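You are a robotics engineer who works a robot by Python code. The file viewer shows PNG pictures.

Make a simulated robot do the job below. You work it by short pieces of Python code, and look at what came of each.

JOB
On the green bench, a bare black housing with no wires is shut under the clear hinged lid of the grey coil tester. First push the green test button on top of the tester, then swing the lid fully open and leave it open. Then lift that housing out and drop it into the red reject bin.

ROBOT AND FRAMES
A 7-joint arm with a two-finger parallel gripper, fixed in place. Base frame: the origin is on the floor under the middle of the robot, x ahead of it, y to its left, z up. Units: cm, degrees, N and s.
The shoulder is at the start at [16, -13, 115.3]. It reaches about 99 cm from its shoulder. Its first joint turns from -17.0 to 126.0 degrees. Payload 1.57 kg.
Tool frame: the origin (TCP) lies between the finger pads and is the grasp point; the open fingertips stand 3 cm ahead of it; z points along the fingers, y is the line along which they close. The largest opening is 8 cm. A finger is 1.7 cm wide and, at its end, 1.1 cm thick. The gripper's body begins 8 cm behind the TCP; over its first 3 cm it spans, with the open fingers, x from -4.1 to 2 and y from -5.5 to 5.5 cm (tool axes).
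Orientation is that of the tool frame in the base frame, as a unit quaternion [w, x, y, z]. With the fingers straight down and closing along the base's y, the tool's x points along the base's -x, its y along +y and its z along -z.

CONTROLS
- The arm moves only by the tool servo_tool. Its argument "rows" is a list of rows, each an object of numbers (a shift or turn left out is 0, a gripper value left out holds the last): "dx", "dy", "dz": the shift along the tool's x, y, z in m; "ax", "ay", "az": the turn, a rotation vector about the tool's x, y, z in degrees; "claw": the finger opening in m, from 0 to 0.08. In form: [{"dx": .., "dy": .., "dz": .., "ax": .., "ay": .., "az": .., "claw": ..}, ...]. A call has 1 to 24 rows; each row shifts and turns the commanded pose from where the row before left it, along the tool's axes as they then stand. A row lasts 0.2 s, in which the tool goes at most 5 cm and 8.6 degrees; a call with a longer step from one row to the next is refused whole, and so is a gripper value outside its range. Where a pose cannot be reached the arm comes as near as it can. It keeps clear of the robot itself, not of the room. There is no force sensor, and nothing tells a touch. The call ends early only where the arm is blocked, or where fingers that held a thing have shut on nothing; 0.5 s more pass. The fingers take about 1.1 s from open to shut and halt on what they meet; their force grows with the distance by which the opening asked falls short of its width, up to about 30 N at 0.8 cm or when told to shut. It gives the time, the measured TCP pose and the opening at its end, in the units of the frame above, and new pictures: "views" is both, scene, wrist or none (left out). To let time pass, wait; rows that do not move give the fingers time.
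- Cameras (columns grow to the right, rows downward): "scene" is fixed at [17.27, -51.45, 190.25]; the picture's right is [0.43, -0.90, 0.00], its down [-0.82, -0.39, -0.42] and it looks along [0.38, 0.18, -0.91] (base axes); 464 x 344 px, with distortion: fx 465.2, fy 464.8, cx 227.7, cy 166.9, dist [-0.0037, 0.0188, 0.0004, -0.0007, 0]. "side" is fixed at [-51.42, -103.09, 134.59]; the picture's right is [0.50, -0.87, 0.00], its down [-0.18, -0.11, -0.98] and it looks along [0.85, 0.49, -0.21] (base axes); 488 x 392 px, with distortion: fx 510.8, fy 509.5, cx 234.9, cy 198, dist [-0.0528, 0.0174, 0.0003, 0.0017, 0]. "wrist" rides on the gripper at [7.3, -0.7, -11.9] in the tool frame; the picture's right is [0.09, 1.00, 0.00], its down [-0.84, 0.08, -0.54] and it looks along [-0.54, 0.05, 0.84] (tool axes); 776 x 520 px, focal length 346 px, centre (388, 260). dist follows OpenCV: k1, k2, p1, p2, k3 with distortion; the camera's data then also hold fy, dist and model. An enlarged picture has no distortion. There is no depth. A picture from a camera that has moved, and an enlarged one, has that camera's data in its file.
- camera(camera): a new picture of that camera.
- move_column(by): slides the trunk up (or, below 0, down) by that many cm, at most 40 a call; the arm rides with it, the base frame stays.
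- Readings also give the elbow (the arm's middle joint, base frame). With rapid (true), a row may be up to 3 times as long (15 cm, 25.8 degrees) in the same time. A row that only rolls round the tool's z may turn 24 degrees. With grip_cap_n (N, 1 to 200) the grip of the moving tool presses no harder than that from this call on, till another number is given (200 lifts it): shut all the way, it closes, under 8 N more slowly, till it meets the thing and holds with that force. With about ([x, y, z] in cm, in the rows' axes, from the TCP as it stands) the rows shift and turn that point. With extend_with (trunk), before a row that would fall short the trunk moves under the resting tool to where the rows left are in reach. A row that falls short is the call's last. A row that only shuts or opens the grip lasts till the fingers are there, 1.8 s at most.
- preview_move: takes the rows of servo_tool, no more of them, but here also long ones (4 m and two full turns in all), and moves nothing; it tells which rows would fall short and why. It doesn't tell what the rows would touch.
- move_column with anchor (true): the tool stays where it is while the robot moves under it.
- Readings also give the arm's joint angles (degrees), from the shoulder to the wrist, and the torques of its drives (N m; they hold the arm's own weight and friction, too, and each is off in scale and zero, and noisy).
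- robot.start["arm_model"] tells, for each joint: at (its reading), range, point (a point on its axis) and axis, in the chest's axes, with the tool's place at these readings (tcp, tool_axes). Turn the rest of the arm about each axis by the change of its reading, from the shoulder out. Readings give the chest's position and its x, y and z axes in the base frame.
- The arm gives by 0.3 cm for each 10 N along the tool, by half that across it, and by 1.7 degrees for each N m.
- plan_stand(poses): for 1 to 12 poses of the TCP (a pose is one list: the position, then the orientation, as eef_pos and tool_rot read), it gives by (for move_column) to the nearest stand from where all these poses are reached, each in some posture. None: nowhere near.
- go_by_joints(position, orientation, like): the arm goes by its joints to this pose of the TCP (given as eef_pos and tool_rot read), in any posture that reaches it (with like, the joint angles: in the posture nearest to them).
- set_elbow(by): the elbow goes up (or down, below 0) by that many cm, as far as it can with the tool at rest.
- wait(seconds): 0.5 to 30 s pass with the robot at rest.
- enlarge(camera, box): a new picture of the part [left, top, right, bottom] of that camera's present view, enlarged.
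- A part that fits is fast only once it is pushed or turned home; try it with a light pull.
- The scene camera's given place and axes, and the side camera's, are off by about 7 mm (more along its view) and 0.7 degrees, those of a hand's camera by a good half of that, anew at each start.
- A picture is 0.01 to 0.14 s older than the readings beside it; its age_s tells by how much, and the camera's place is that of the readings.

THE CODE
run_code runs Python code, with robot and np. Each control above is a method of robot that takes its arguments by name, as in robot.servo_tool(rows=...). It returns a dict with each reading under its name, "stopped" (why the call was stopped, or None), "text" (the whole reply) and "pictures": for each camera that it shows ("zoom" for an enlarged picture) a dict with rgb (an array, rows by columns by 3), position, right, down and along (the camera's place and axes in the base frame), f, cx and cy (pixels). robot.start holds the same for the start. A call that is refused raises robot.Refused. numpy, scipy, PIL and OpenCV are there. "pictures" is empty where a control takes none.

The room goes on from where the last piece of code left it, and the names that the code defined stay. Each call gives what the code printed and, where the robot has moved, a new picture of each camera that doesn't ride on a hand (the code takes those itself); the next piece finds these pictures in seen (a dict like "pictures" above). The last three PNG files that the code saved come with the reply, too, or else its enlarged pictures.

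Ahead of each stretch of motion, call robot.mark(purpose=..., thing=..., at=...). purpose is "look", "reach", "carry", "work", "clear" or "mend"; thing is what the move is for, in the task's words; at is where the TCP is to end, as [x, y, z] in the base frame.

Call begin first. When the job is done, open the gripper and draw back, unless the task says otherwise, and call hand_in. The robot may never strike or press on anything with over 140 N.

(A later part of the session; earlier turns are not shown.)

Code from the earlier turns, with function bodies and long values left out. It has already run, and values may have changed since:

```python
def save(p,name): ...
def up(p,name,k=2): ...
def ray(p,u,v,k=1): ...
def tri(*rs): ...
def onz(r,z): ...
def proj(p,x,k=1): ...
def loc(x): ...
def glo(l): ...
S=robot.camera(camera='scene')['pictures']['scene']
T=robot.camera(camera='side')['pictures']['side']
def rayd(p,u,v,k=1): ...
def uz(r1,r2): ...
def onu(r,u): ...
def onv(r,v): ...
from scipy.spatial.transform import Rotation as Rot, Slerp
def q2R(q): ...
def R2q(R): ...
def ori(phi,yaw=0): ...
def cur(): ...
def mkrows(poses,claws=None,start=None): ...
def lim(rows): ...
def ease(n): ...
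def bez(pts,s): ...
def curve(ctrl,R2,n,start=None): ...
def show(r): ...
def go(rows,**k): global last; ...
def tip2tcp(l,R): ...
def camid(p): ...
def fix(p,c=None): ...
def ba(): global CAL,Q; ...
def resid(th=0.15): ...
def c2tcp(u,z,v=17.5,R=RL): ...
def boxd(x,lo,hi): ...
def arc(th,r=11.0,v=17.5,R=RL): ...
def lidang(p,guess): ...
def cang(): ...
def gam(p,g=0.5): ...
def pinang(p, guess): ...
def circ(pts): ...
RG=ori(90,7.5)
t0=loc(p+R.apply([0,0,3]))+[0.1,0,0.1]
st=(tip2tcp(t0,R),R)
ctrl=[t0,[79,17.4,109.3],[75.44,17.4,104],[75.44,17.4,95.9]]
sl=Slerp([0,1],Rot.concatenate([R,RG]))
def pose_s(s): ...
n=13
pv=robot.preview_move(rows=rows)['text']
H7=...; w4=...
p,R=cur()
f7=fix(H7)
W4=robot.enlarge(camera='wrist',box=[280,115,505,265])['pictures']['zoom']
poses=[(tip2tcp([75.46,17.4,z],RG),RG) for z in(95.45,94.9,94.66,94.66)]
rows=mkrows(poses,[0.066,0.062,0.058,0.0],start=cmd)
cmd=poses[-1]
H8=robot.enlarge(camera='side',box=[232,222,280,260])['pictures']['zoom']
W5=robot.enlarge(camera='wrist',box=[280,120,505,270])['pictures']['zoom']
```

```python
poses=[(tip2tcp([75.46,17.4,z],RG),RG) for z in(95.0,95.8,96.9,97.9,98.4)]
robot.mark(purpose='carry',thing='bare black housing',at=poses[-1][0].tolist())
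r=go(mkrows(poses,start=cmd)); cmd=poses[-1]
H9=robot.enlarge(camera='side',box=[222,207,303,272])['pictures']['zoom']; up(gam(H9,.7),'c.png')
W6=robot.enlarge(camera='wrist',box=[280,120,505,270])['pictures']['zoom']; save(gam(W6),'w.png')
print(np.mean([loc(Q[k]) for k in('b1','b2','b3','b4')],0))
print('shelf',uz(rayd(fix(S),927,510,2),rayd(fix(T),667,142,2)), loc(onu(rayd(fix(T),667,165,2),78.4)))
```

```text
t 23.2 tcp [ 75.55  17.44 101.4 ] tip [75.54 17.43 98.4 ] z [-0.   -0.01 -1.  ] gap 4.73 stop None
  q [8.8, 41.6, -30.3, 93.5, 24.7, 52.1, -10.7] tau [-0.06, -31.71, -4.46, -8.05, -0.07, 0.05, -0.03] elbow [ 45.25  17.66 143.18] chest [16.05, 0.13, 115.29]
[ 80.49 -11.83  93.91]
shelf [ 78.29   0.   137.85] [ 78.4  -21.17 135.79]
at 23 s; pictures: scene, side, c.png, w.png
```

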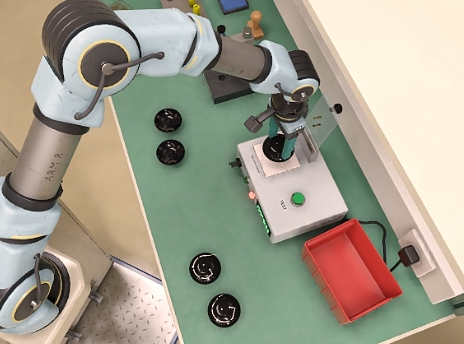

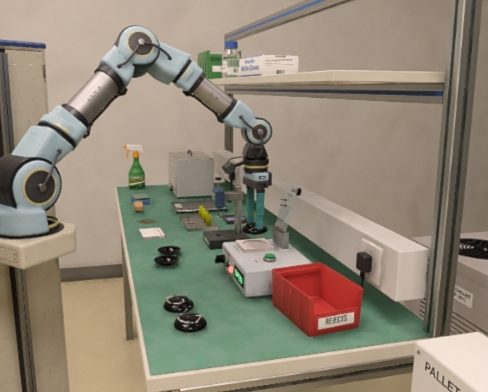

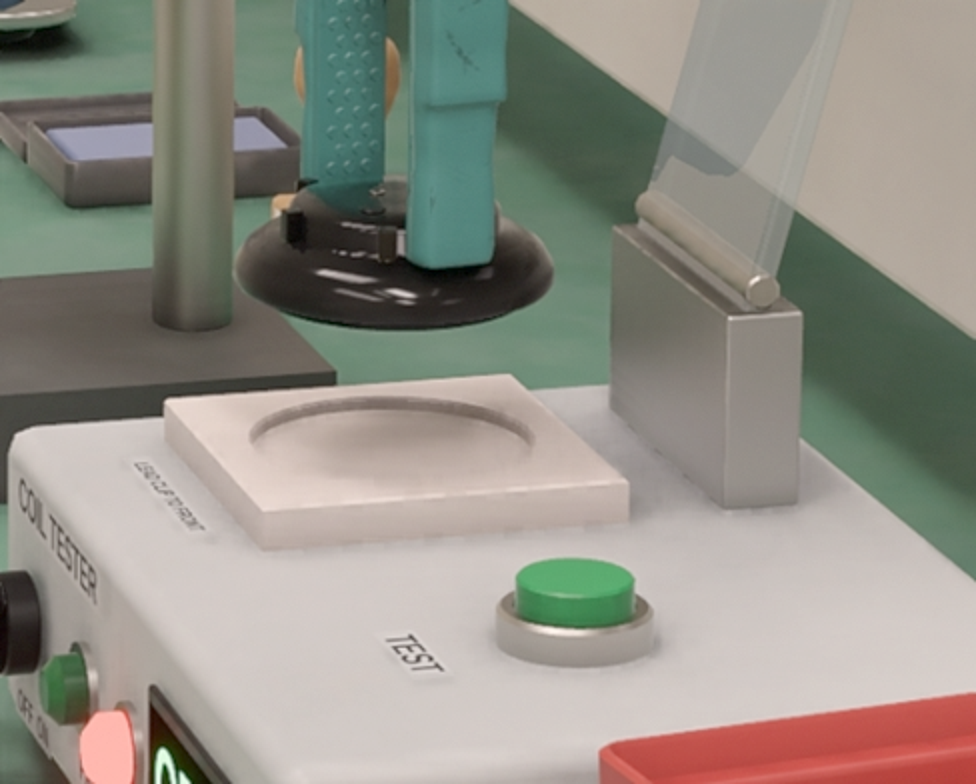

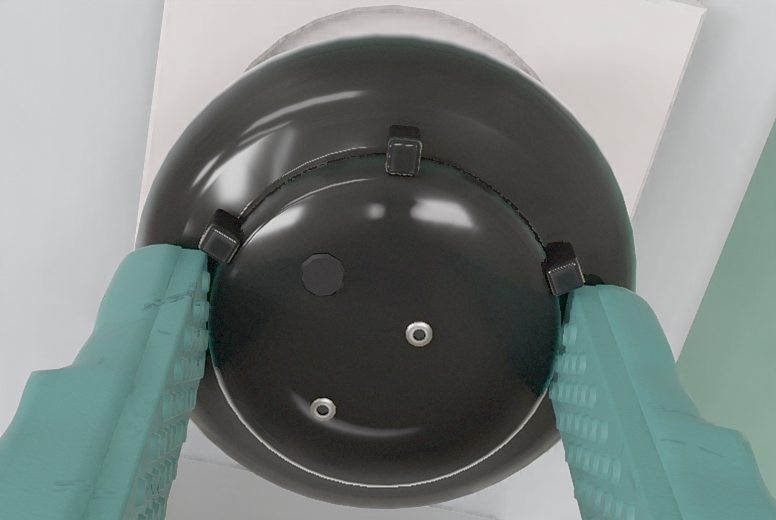

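```python
ctrl=[[75.46,17.4,98.4],[75.8,5,98.6],[80,-11.8,99.5],[80.3,-11.8,99.0],[80.3,-11.8,88.7]]
for s in np.linspace(0,1,11): print(bez(ctrl,s))
poses=[(tip2tcp(bez(ctrl,s),RG),RG) for s in ease(18)]
rows=mkrows(poses,start=cmd); pv=robot.preview_move(rows=rows)['text']; print(lim(rows),pv)
ok=all(bez(ctrl,s)[2]>97 for s in np.linspace(0,1,101) if bez(ctrl,s)[1]>-9)
if ok and pv.startswith('every'):
    robot.mark(purpose='carry',thing='bare black housing',at=poses[-1][0].tolist())
    r=go(rows,views='wrist'); cmd=poses[-1]; save(r['pictures']['wrist'],'w.png')
    D2=robot.enlarge(camera='side',box=[240,220,390,340])['pictures']['zoom']; up(D2,'b.png')
```

```text
[75.46 17.4  98.4 ]
[75.8  12.26 98.51]
[76.43  7.04 98.65]
[77.21  2.13 98.74]
[78.01 -2.21 98.69]
[78.76 -5.78 98.41]
[79.38 -8.47 97.76]
[ 79.84 -10.29  96.62]
[ 80.13 -11.32  94.85]
[ 80.27 -11.74  92.26]
[ 80.3 -11.8  88.7]
(np.float64(3.642637750694859), np.float64(0.0)) every row is in reach
t 27.1 tcp [ 80.22 -11.79  91.91] tip [ 80.22 -11.81  88.91] z [-0.   -0.01 -1.  ] gap 4.73 stop None
  q [41.8, 53.8, -25.8, 85.5, 28.1, 47.0, -40.1] tau [-0.28, -37.35, -4.58, -7.01, 0.0, -0.07, -0.06] elbow [ 55.09   2.43 136.2 ] chest [15.99, -0.01, 115.21]
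at 27 s; pictures: scene, side, w.png, b.png
```

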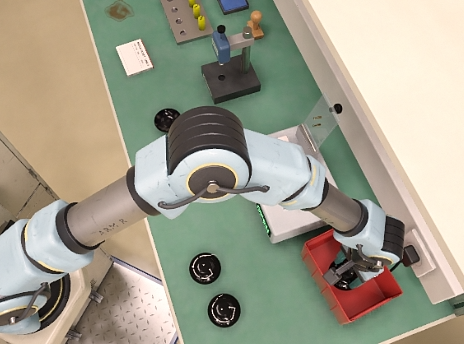

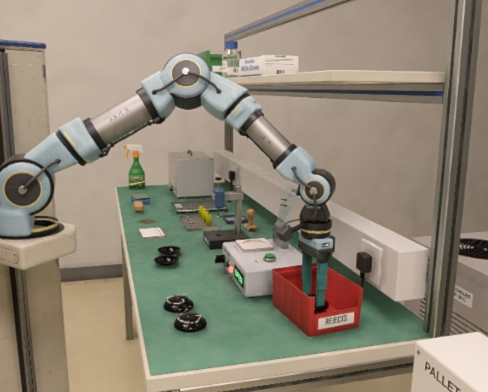

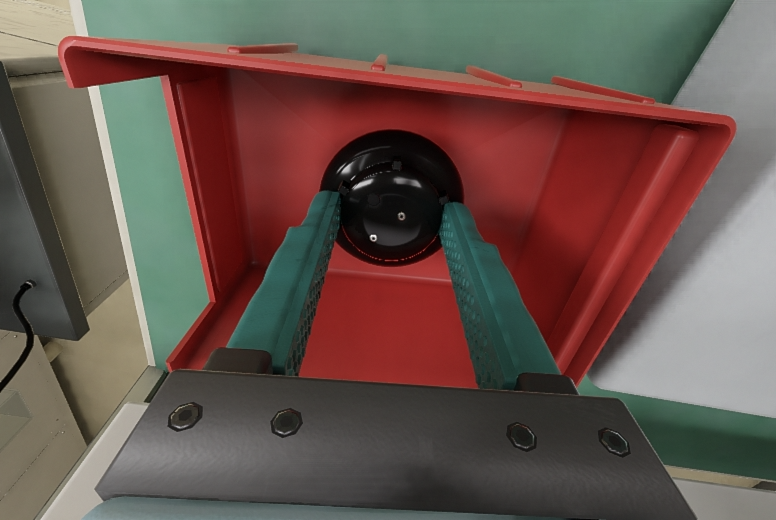

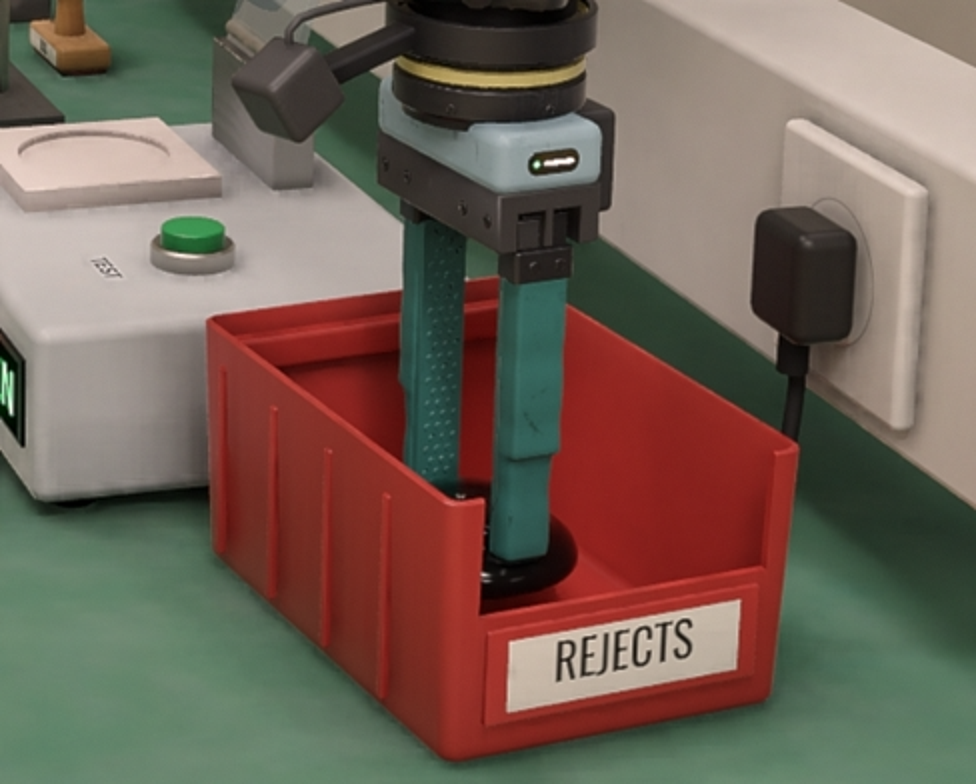

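```python
ctrl=[[80.3,-11.8,88.7],[80.3,-11.8,98],[76,-11.8,100],[60,-11.8,104]]
poses=[(tip2tcp(bez(ctrl,s),RG),RG) for s in ease(12)]
rows=[{'claw':0.065}]+mkrows(poses,[0.08]*12,start=cmd); pv=robot.preview_move(rows=rows)['text']; print(lim(rows[1:]),pv)
if pv.startswith('every'):
    robot.mark(purpose='clear',thing='bare black housing',at=poses[-1][0].tolist())
    r=go(rows); cmd=poses[-1]
    C3=robot.enlarge(camera='scene',box=[280,200,440,330])['pictures']['zoom']; up(C3,'a.png')
    B8=robot.enlarge(camera='side',box=[215,165,340,265])['pictures']['zoom']; print(pinang(B8,105))
    D3=robot.enlarge(camera='side',box=[200,160,440,352])['pictures']['zoom']; up(D3,'b.png')
```

```text
(np.float64(3.7114332268341155), np.float64(0.0)) every row is in reach
t 30.6 tcp [ 59.85 -12.08 107.14] tip [ 59.85 -12.1  104.14] z [-0.   -0.01 -1.  ] gap 7.99 stop None
  q [33.2, 18.5, -36.5, 121.4, 15.0, 44.4, -41.5] tau [-0.73, -20.21, -2.95, -7.73, -0.11, 0.03, 0.01] elbow [ 36.4    3.34 152.35] chest [15.97, 0.02, 115.25]
(np.float64(105.34), 87)
at 31 s; pictures: scene, side, a.png, b.png
```

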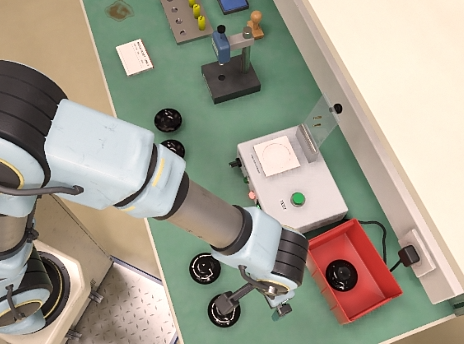

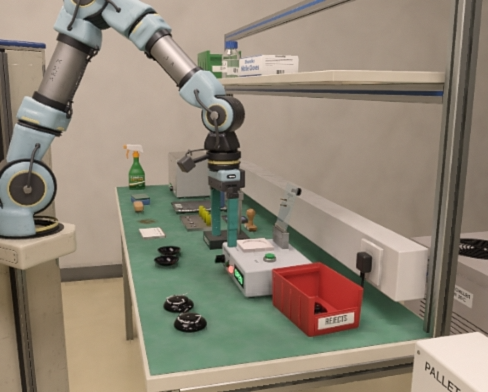

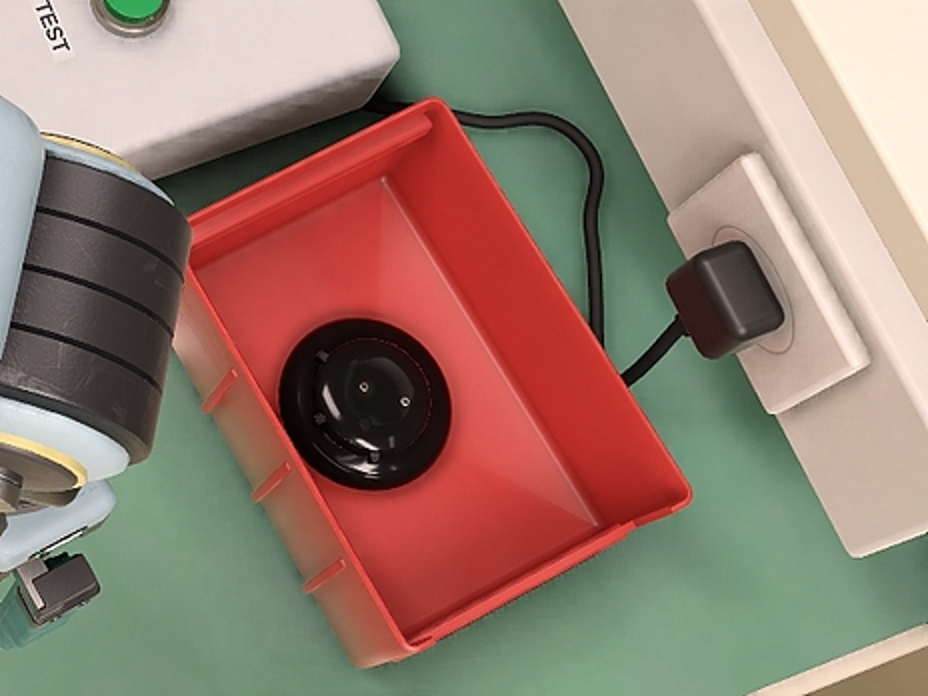

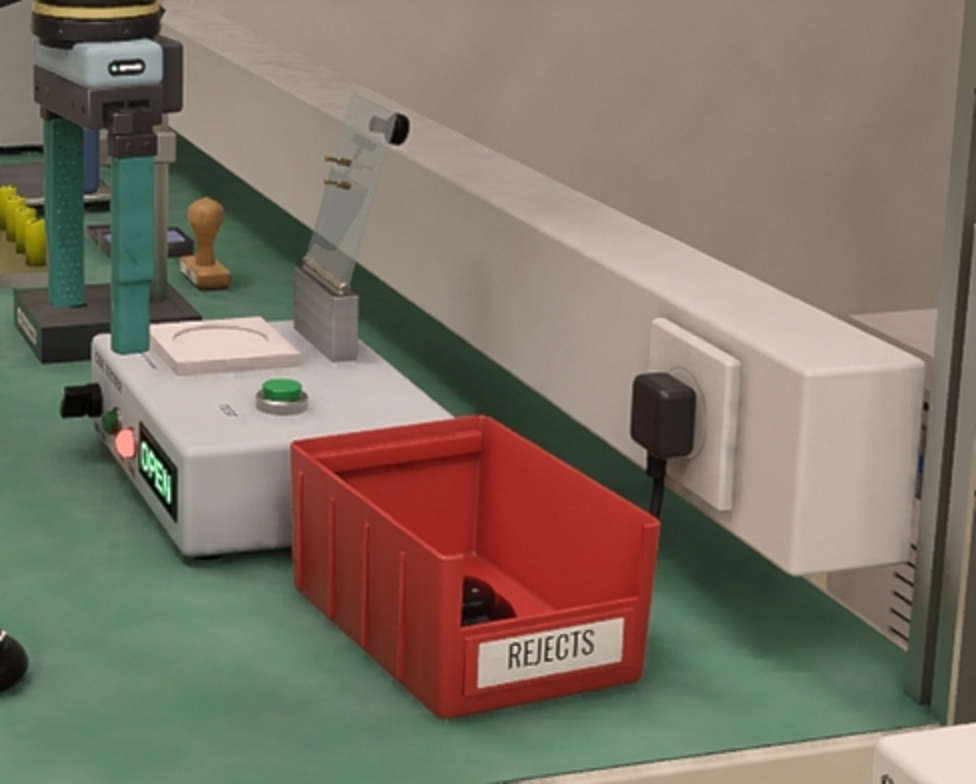

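Request:
hand_in()

```text
Handed in.
```

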